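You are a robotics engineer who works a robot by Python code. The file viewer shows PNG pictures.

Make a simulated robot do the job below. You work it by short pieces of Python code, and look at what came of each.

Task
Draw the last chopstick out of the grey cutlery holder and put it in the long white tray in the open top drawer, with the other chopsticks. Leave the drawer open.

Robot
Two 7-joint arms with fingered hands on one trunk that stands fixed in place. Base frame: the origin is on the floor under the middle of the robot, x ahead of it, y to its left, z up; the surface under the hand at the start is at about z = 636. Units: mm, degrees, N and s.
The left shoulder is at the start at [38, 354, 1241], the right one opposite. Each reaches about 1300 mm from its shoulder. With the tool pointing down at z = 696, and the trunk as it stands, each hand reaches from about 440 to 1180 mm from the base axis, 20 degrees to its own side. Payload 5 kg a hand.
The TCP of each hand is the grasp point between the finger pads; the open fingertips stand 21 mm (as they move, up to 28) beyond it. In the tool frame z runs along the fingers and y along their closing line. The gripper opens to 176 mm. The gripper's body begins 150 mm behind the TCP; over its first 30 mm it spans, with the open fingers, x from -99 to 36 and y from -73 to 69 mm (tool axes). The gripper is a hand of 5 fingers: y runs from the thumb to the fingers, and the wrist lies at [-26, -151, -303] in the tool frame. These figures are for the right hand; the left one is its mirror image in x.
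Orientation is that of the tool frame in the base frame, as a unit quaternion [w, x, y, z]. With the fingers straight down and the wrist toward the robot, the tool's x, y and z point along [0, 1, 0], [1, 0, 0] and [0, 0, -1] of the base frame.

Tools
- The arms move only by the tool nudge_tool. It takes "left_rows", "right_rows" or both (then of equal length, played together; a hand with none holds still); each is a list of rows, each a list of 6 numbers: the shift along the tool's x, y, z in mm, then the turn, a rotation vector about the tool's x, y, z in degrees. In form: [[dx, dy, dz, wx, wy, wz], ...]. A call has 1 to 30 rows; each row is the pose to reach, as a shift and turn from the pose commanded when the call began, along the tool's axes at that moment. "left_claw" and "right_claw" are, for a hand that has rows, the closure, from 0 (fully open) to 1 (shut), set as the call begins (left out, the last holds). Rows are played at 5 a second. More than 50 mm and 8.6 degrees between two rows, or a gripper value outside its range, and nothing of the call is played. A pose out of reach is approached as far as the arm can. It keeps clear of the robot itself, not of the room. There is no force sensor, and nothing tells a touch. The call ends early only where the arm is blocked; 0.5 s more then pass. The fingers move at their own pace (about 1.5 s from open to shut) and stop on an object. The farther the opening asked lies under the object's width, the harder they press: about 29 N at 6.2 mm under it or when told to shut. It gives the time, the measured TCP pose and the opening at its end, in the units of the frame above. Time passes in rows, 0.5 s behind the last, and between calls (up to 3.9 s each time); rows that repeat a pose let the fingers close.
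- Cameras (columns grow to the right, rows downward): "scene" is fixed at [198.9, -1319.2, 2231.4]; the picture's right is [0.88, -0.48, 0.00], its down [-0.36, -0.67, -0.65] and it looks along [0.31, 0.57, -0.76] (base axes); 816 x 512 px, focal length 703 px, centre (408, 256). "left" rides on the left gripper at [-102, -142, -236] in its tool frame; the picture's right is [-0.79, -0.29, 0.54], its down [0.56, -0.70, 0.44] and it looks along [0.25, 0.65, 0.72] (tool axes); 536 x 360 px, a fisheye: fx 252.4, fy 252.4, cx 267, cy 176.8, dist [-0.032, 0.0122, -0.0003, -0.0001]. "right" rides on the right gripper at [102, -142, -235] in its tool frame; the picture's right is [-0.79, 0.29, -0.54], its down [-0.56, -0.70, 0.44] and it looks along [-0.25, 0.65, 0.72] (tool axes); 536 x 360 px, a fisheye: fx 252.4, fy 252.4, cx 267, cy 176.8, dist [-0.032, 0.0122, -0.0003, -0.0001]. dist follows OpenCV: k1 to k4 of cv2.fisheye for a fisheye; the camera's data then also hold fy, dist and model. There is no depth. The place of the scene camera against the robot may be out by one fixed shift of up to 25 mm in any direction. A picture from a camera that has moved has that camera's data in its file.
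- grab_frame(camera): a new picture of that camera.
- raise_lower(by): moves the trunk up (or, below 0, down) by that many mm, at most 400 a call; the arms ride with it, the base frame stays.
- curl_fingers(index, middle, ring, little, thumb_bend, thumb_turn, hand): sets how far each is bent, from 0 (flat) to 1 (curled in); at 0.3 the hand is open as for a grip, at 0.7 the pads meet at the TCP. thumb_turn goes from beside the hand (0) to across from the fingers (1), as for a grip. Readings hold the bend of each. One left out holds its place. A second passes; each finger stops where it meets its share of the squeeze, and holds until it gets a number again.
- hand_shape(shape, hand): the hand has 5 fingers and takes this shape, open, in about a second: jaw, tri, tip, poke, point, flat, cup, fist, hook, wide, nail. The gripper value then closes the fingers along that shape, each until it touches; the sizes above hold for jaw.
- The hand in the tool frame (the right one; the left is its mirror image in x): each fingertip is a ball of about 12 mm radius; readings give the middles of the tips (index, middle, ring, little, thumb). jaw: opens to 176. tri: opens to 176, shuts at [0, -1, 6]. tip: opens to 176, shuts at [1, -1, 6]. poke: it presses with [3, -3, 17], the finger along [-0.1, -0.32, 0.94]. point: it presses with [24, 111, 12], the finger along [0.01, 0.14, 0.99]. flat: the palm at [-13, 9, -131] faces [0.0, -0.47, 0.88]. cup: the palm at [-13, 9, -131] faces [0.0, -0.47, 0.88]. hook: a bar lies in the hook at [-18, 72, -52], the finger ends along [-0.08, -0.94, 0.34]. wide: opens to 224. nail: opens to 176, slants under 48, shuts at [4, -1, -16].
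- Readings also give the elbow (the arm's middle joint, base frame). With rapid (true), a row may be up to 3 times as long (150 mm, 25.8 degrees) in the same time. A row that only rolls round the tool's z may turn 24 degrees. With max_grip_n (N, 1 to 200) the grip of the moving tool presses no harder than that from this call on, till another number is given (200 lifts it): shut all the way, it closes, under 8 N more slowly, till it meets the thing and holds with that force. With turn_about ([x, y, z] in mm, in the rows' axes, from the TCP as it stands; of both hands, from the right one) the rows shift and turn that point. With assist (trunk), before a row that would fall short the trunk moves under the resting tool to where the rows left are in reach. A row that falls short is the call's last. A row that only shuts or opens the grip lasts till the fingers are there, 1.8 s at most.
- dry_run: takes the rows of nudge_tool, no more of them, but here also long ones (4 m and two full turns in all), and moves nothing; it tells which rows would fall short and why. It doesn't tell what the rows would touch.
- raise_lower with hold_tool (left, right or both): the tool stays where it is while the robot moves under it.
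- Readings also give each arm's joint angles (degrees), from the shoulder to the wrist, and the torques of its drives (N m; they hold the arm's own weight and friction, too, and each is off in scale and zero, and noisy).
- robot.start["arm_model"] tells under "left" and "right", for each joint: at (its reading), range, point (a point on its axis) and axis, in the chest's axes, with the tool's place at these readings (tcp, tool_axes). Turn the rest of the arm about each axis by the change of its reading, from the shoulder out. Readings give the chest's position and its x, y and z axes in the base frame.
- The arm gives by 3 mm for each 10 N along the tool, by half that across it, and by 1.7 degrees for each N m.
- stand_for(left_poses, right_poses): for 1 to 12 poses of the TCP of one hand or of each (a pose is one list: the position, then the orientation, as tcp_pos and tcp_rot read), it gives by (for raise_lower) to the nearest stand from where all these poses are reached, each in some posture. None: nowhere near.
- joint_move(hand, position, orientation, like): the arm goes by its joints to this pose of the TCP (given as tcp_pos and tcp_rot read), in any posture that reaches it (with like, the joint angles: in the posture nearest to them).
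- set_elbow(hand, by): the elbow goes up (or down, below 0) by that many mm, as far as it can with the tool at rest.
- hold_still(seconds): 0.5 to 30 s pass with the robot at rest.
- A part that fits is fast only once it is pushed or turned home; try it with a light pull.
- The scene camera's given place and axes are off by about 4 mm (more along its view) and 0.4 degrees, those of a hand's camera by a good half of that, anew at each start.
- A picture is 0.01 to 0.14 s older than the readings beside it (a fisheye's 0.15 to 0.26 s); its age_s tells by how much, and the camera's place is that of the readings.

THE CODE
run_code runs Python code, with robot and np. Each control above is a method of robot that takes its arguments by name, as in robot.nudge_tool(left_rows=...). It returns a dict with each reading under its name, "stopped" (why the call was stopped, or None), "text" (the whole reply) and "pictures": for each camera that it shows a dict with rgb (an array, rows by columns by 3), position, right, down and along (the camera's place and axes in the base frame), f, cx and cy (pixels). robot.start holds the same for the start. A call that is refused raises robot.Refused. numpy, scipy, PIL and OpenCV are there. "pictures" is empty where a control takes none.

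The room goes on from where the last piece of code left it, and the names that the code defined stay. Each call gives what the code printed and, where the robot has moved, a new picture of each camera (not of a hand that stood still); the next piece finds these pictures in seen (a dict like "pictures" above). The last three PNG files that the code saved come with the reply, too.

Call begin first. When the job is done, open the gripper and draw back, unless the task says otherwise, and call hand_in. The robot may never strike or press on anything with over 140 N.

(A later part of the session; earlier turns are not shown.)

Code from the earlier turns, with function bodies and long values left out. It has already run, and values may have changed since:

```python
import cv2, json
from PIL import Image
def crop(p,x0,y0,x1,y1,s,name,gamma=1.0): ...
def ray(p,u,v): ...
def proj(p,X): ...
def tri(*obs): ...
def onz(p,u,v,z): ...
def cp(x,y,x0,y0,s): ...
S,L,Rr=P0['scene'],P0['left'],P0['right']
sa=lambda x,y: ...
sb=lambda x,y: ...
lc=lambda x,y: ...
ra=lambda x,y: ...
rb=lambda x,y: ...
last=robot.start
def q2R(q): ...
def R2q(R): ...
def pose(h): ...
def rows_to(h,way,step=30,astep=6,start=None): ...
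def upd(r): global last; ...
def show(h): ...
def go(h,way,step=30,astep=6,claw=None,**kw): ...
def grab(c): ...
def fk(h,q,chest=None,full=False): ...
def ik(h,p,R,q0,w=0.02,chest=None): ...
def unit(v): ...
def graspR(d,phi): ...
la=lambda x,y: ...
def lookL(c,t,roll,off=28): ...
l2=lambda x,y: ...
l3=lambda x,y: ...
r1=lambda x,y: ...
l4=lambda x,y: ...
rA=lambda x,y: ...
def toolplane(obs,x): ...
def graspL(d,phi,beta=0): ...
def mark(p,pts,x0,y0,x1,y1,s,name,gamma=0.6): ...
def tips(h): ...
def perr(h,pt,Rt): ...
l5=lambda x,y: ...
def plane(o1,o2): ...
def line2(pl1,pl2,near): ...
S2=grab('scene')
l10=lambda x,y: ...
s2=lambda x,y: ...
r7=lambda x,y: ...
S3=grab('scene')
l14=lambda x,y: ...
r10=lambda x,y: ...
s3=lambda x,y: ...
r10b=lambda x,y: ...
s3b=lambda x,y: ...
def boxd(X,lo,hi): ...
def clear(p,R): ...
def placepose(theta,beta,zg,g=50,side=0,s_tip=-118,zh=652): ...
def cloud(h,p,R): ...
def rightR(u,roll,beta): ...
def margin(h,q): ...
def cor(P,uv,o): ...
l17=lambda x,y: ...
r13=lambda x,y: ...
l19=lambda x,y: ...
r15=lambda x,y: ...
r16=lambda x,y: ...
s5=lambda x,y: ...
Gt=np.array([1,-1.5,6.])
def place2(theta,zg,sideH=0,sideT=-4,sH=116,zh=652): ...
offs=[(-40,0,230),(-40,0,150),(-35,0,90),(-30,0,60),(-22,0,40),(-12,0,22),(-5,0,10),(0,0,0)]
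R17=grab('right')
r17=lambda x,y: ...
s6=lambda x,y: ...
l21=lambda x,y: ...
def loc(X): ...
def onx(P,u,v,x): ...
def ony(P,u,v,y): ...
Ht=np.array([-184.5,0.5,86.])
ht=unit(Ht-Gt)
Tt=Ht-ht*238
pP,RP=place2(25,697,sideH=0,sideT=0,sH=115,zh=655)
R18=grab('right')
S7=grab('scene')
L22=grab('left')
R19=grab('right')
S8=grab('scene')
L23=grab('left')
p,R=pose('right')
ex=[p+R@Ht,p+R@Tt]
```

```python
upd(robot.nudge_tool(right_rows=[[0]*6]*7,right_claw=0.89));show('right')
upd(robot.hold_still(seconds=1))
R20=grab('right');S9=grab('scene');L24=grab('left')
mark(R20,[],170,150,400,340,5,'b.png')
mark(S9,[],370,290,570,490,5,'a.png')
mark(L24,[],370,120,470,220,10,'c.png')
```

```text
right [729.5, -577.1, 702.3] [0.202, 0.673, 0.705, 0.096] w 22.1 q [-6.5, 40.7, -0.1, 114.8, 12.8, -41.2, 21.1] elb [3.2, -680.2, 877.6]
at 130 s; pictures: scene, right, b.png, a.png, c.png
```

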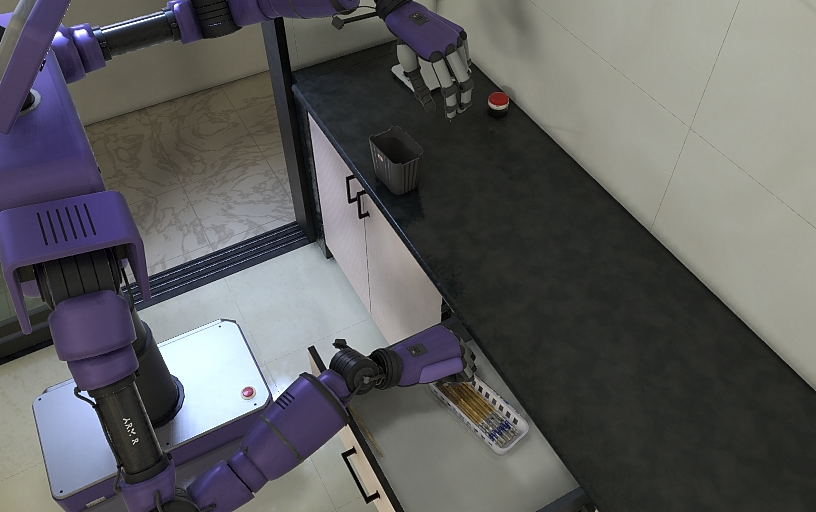

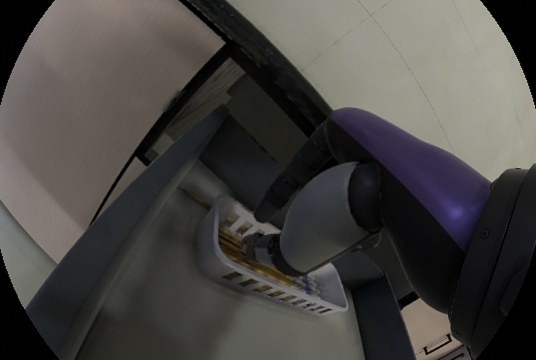

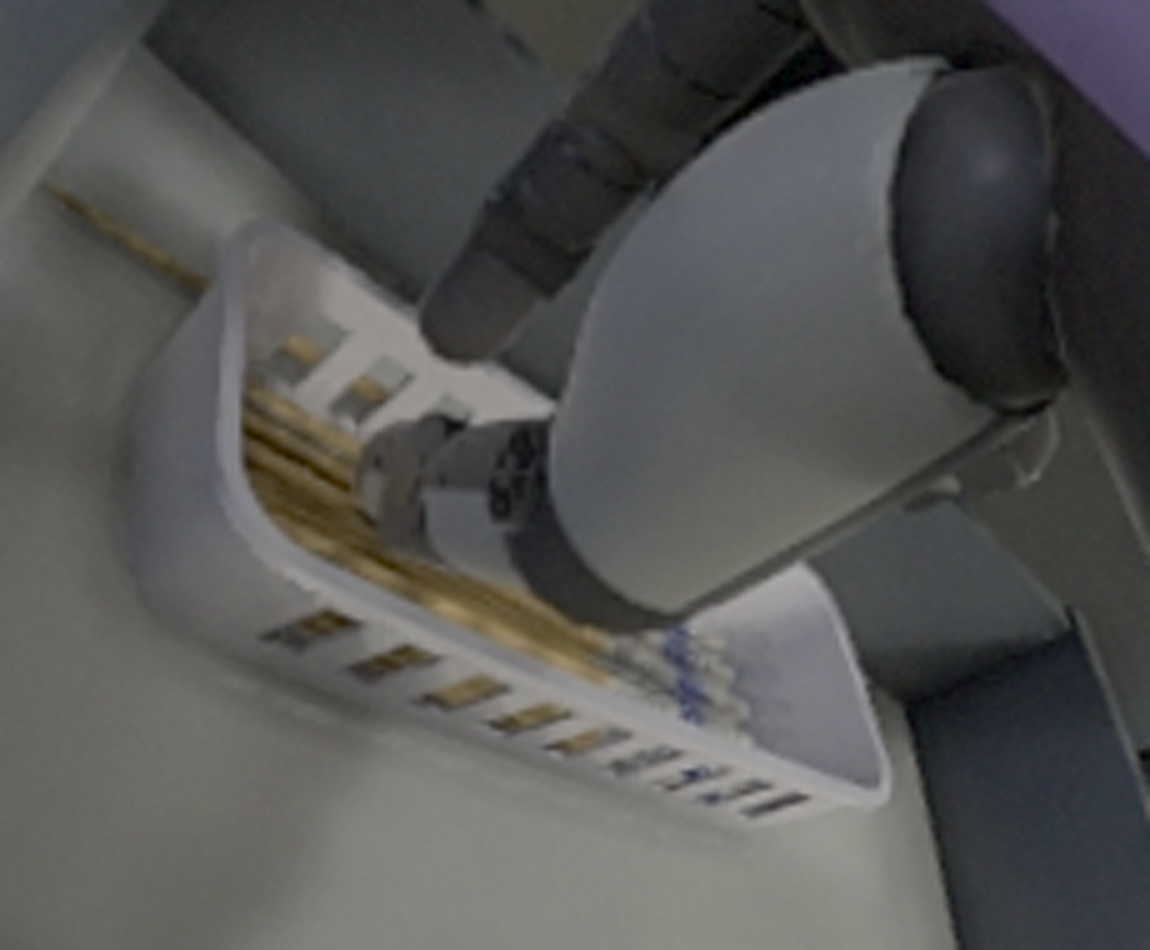

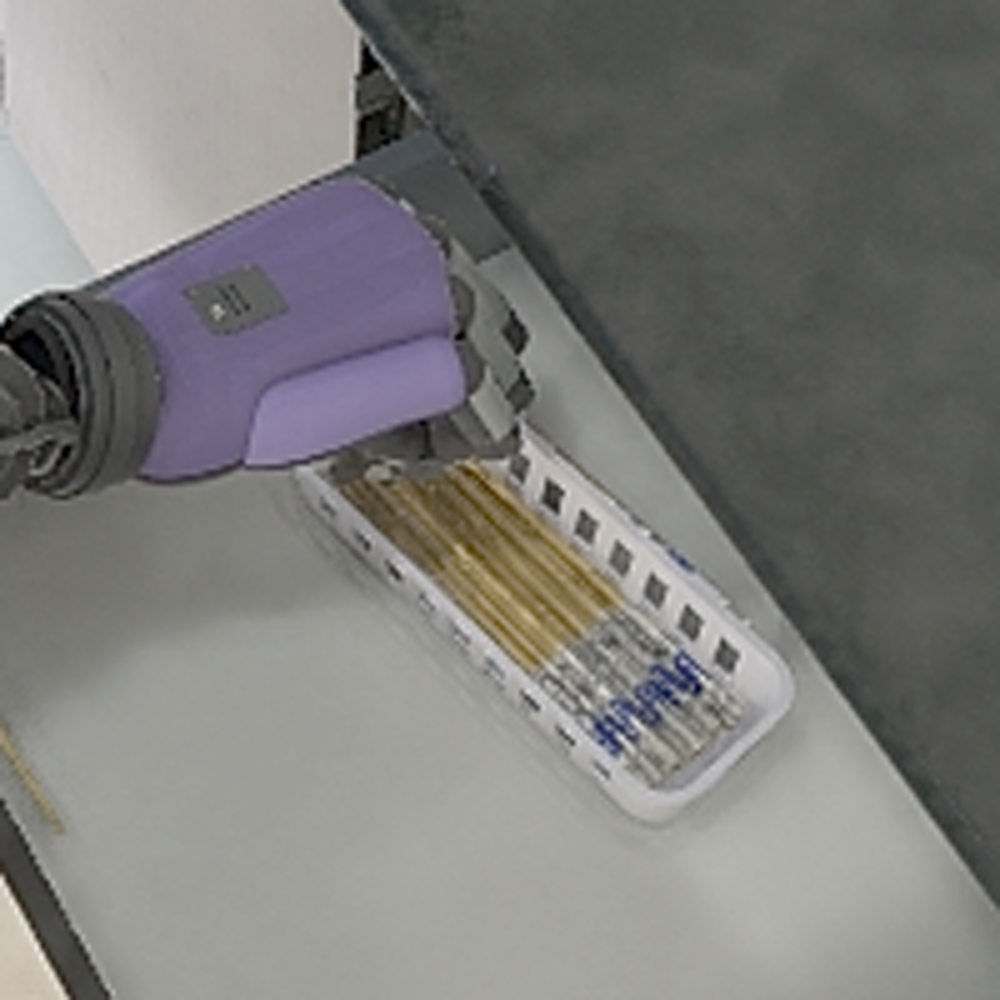

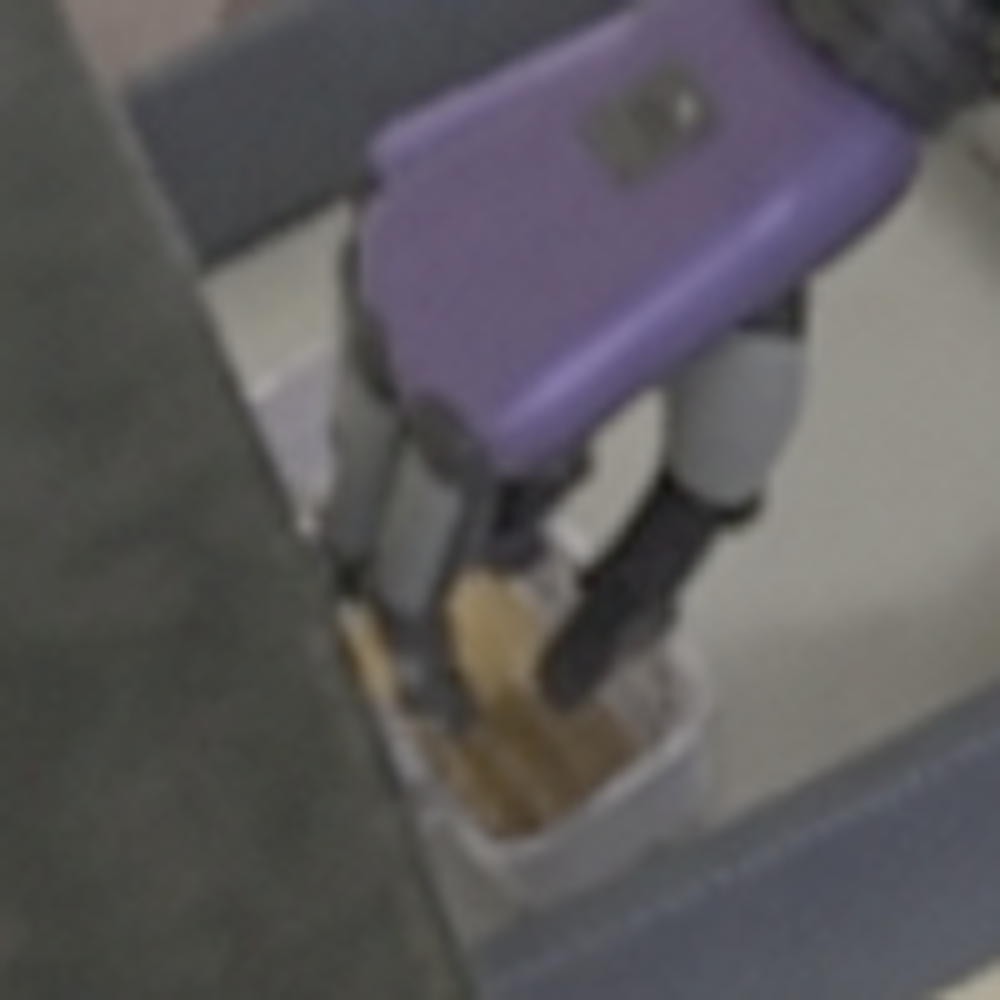

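```python
p,R=pose('right')
go('right',[(p+[-10,0,16],None),(p+[-32,0,42],None),(p+[-55,0,100],None)],step=8)
upd(robot.hold_still(seconds=0.5))
R21=grab('right')
p,R=pose('right')
go('right',[(p+[-20,0,120],None),(p+[-50,60,240],None)],step=20)
upd(robot.hold_still(seconds=0.5))
S10=grab('scene');L25=grab('left')
mark(R21,[],140,190,350,350,5,'b.png')
a=[]
for P in (S3,S10):
    im=P['rgb'][345:465,415:540].astype(np.float32)/255
    a.append(cv2.resize((im**0.7*255).astype(np.uint8),None,fx=6,fy=6,interpolation=cv2.INTER_CUBIC))
Image.fromarray(np.hstack(a)).save('a.png')
mark(L25,[],370,120,530,240,7,'c.png')
```

```text
right [674.4, -577.2, 803.4] [0.202, 0.672, 0.706, 0.097] w 22.1 q [-13.7, 46.5, 8.8, 128.3, 18.0, -49.6, 24.2] elb [-30.4, -718.8, 926.3]
right [629.6, -524.0, 1035.5] [0.204, 0.674, 0.704, 0.095] w 22.1 q [0.7, 60.8, 16.0, 145.9, 35.7, -77.2, 34.7] elb [57.9, -793.8, 1024.0]
at 138 s; pictures: scene, right, b.png, a.png, c.png
```

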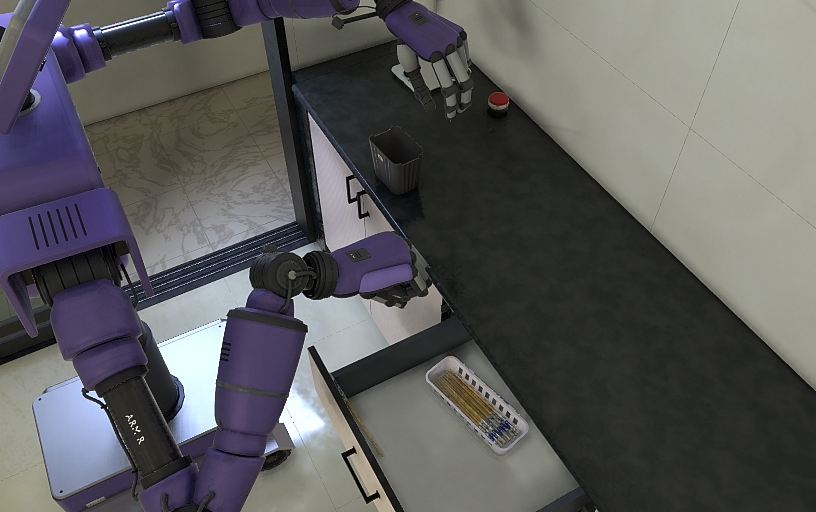

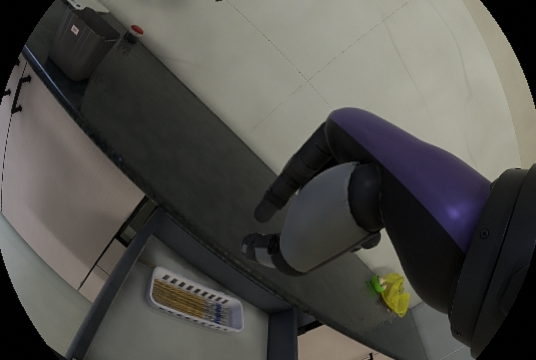

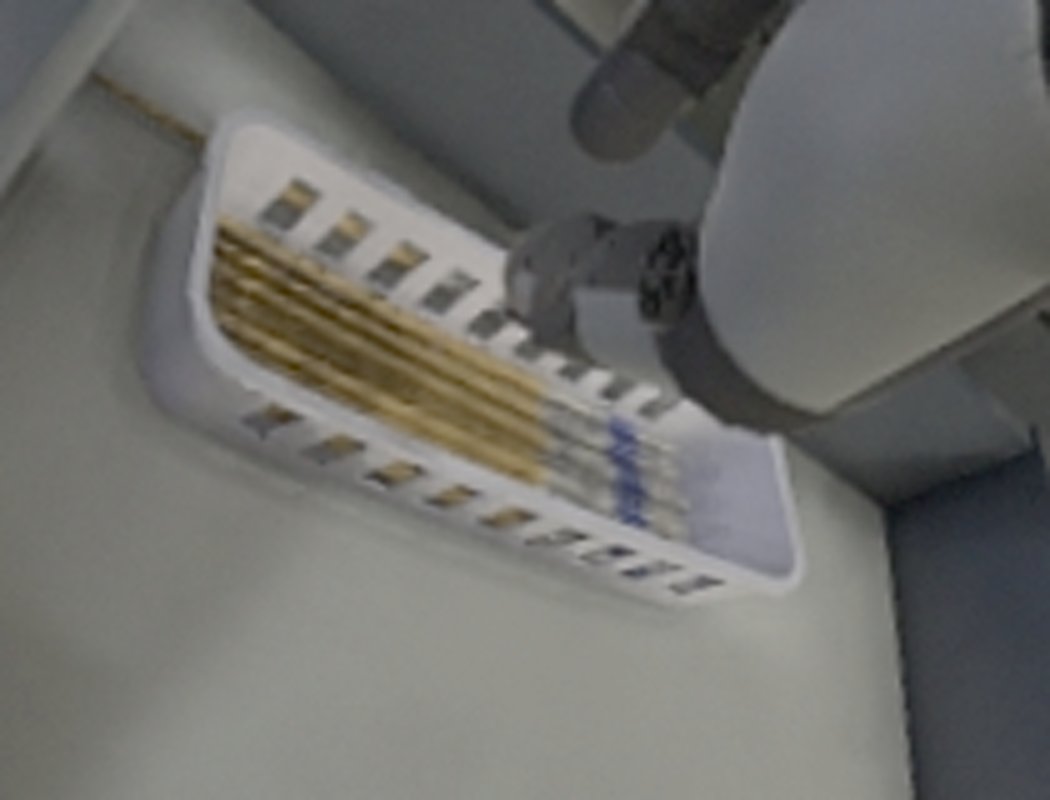

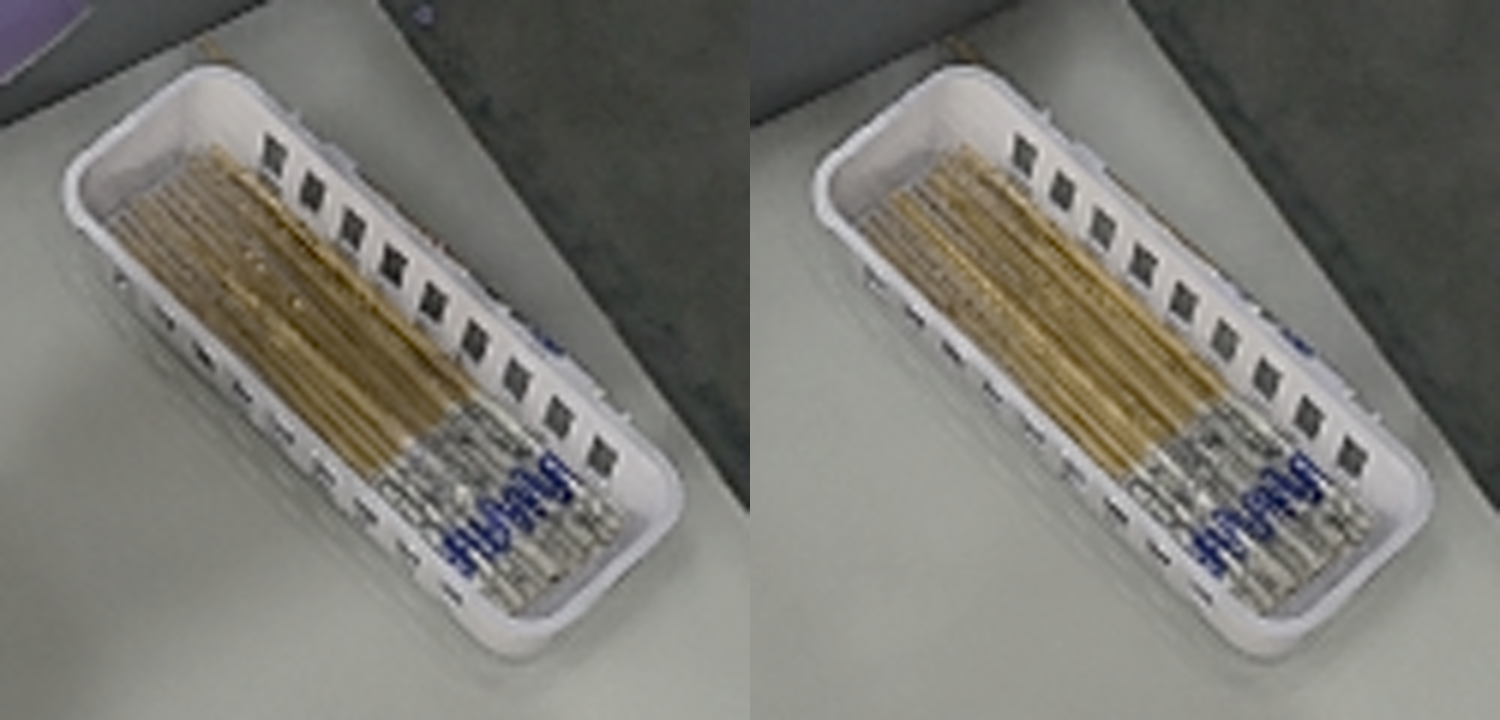

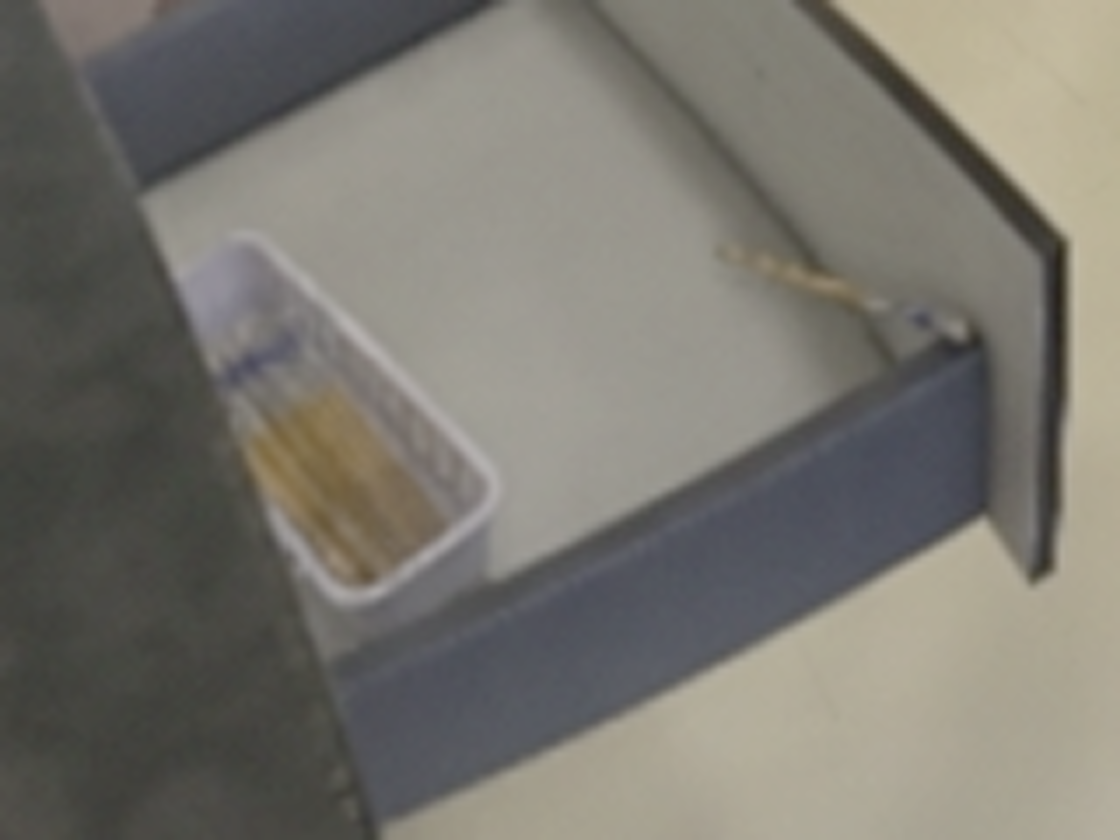

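```python
p,R=pose('right')
go('right',[(p+[10,-40,70],None)],step=20)
upd(robot.hand_shape(shape='jaw',hand='right'))
p,R=pose('left')
go('left',[(p+[-90,60,30],None)],step=20)
upd(robot.hand_shape(shape='jaw',hand='left'))
upd(robot.hold_still(seconds=2));show('left');show('right')
S11=grab('scene')
old=[(190,330),(370,262),(550,440),(345,525)];new=[(838,330),(1020,255),(1210,425),(1025,515)]
A=np.array([onz(S,*cp(x,y,350,90,7),983) for x,y in old]);B=np.array([onz(S,*cp(x-700,y,350,90,7),983) for x,y in new])
print('holder shift',(B-A).mean(0))
a0=A[:,:2]-A[:,:2].mean(0);b0=B[:,:2]-B[:,:2].mean(0)
print('turn',np.degrees(np.arctan2((a0[:,0]*b0[:,1]-a0[:,1]*b0[:,0]).sum(),(a0*b0).sum())))
a=[]
for P in (S2,S11):
    im=P['rgb'][90:210,350:450].astype(np.float32)/255
    a.append(cv2.resize((im**0.6*255).astype(np.uint8),None,fx=6,fy=6,interpolation=cv2.INTER_CUBIC))
Image.fromarray(np.hstack(a)).save('a.png')
```

```text
right [640.1, -561.4, 1105.5] [0.199, 0.673, 0.706, 0.096] w 22.1 q [5.6, 65.1, 22.8, 141.3, 47.8, -79.1, 30.9] elb [76.2, -810.5, 1062.2]
left [828.9, -106.2, 1207.7] [0.192, 0.972, 0.131, 0.045] w 58.9 q [90.7, 19.7, -63.7, 82.1, 96.1, -56.1, -16.7] elb [517.6, 492.3, 1251.5]
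left [828.8, -105.5, 1206.8] [0.189, 0.972, 0.131, 0.042] w 167.2 q [90.8, 19.5, -63.6, 81.5, 96.6, -56.6, -17.0] elb [518.5, 490.0, 1252.0]
right [640.3, -561.8, 1105.3] [0.2, 0.674, 0.705, 0.097] w 175.0 q [5.4, 64.9, 22.8, 141.4, 47.5, -79.0, 30.9] elb [77.9, -814.4, 1063.3]
holder shift [-11.5  11.5   0. ]
turn 4.162042642831471
at 146 s; pictures: scene, right, left, a.png
```

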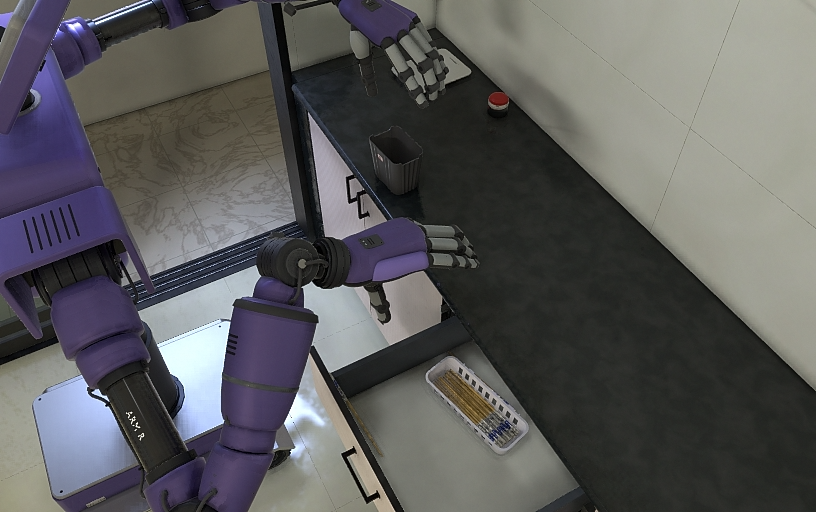

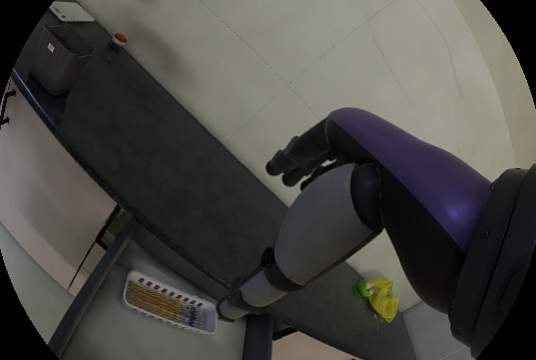

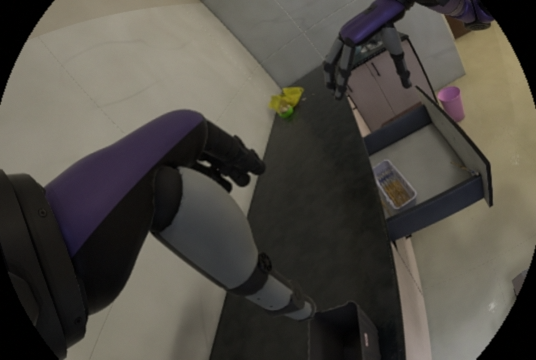

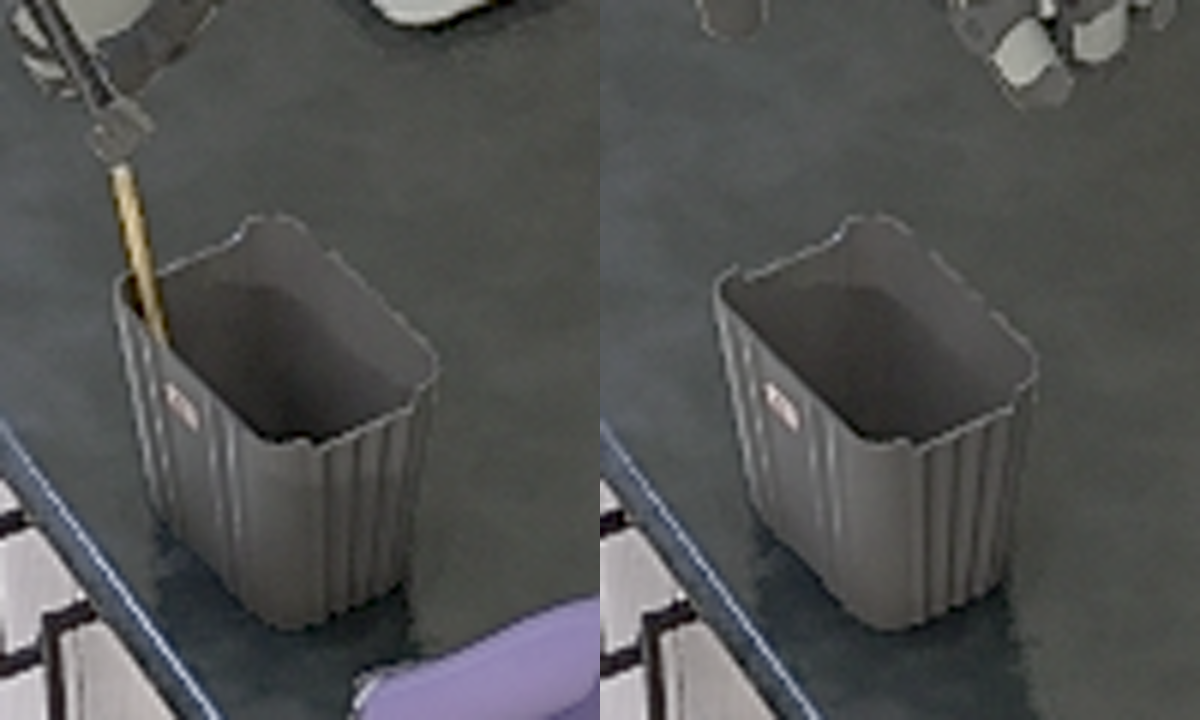

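Request:
hand_in()

```text
Handed in.
```

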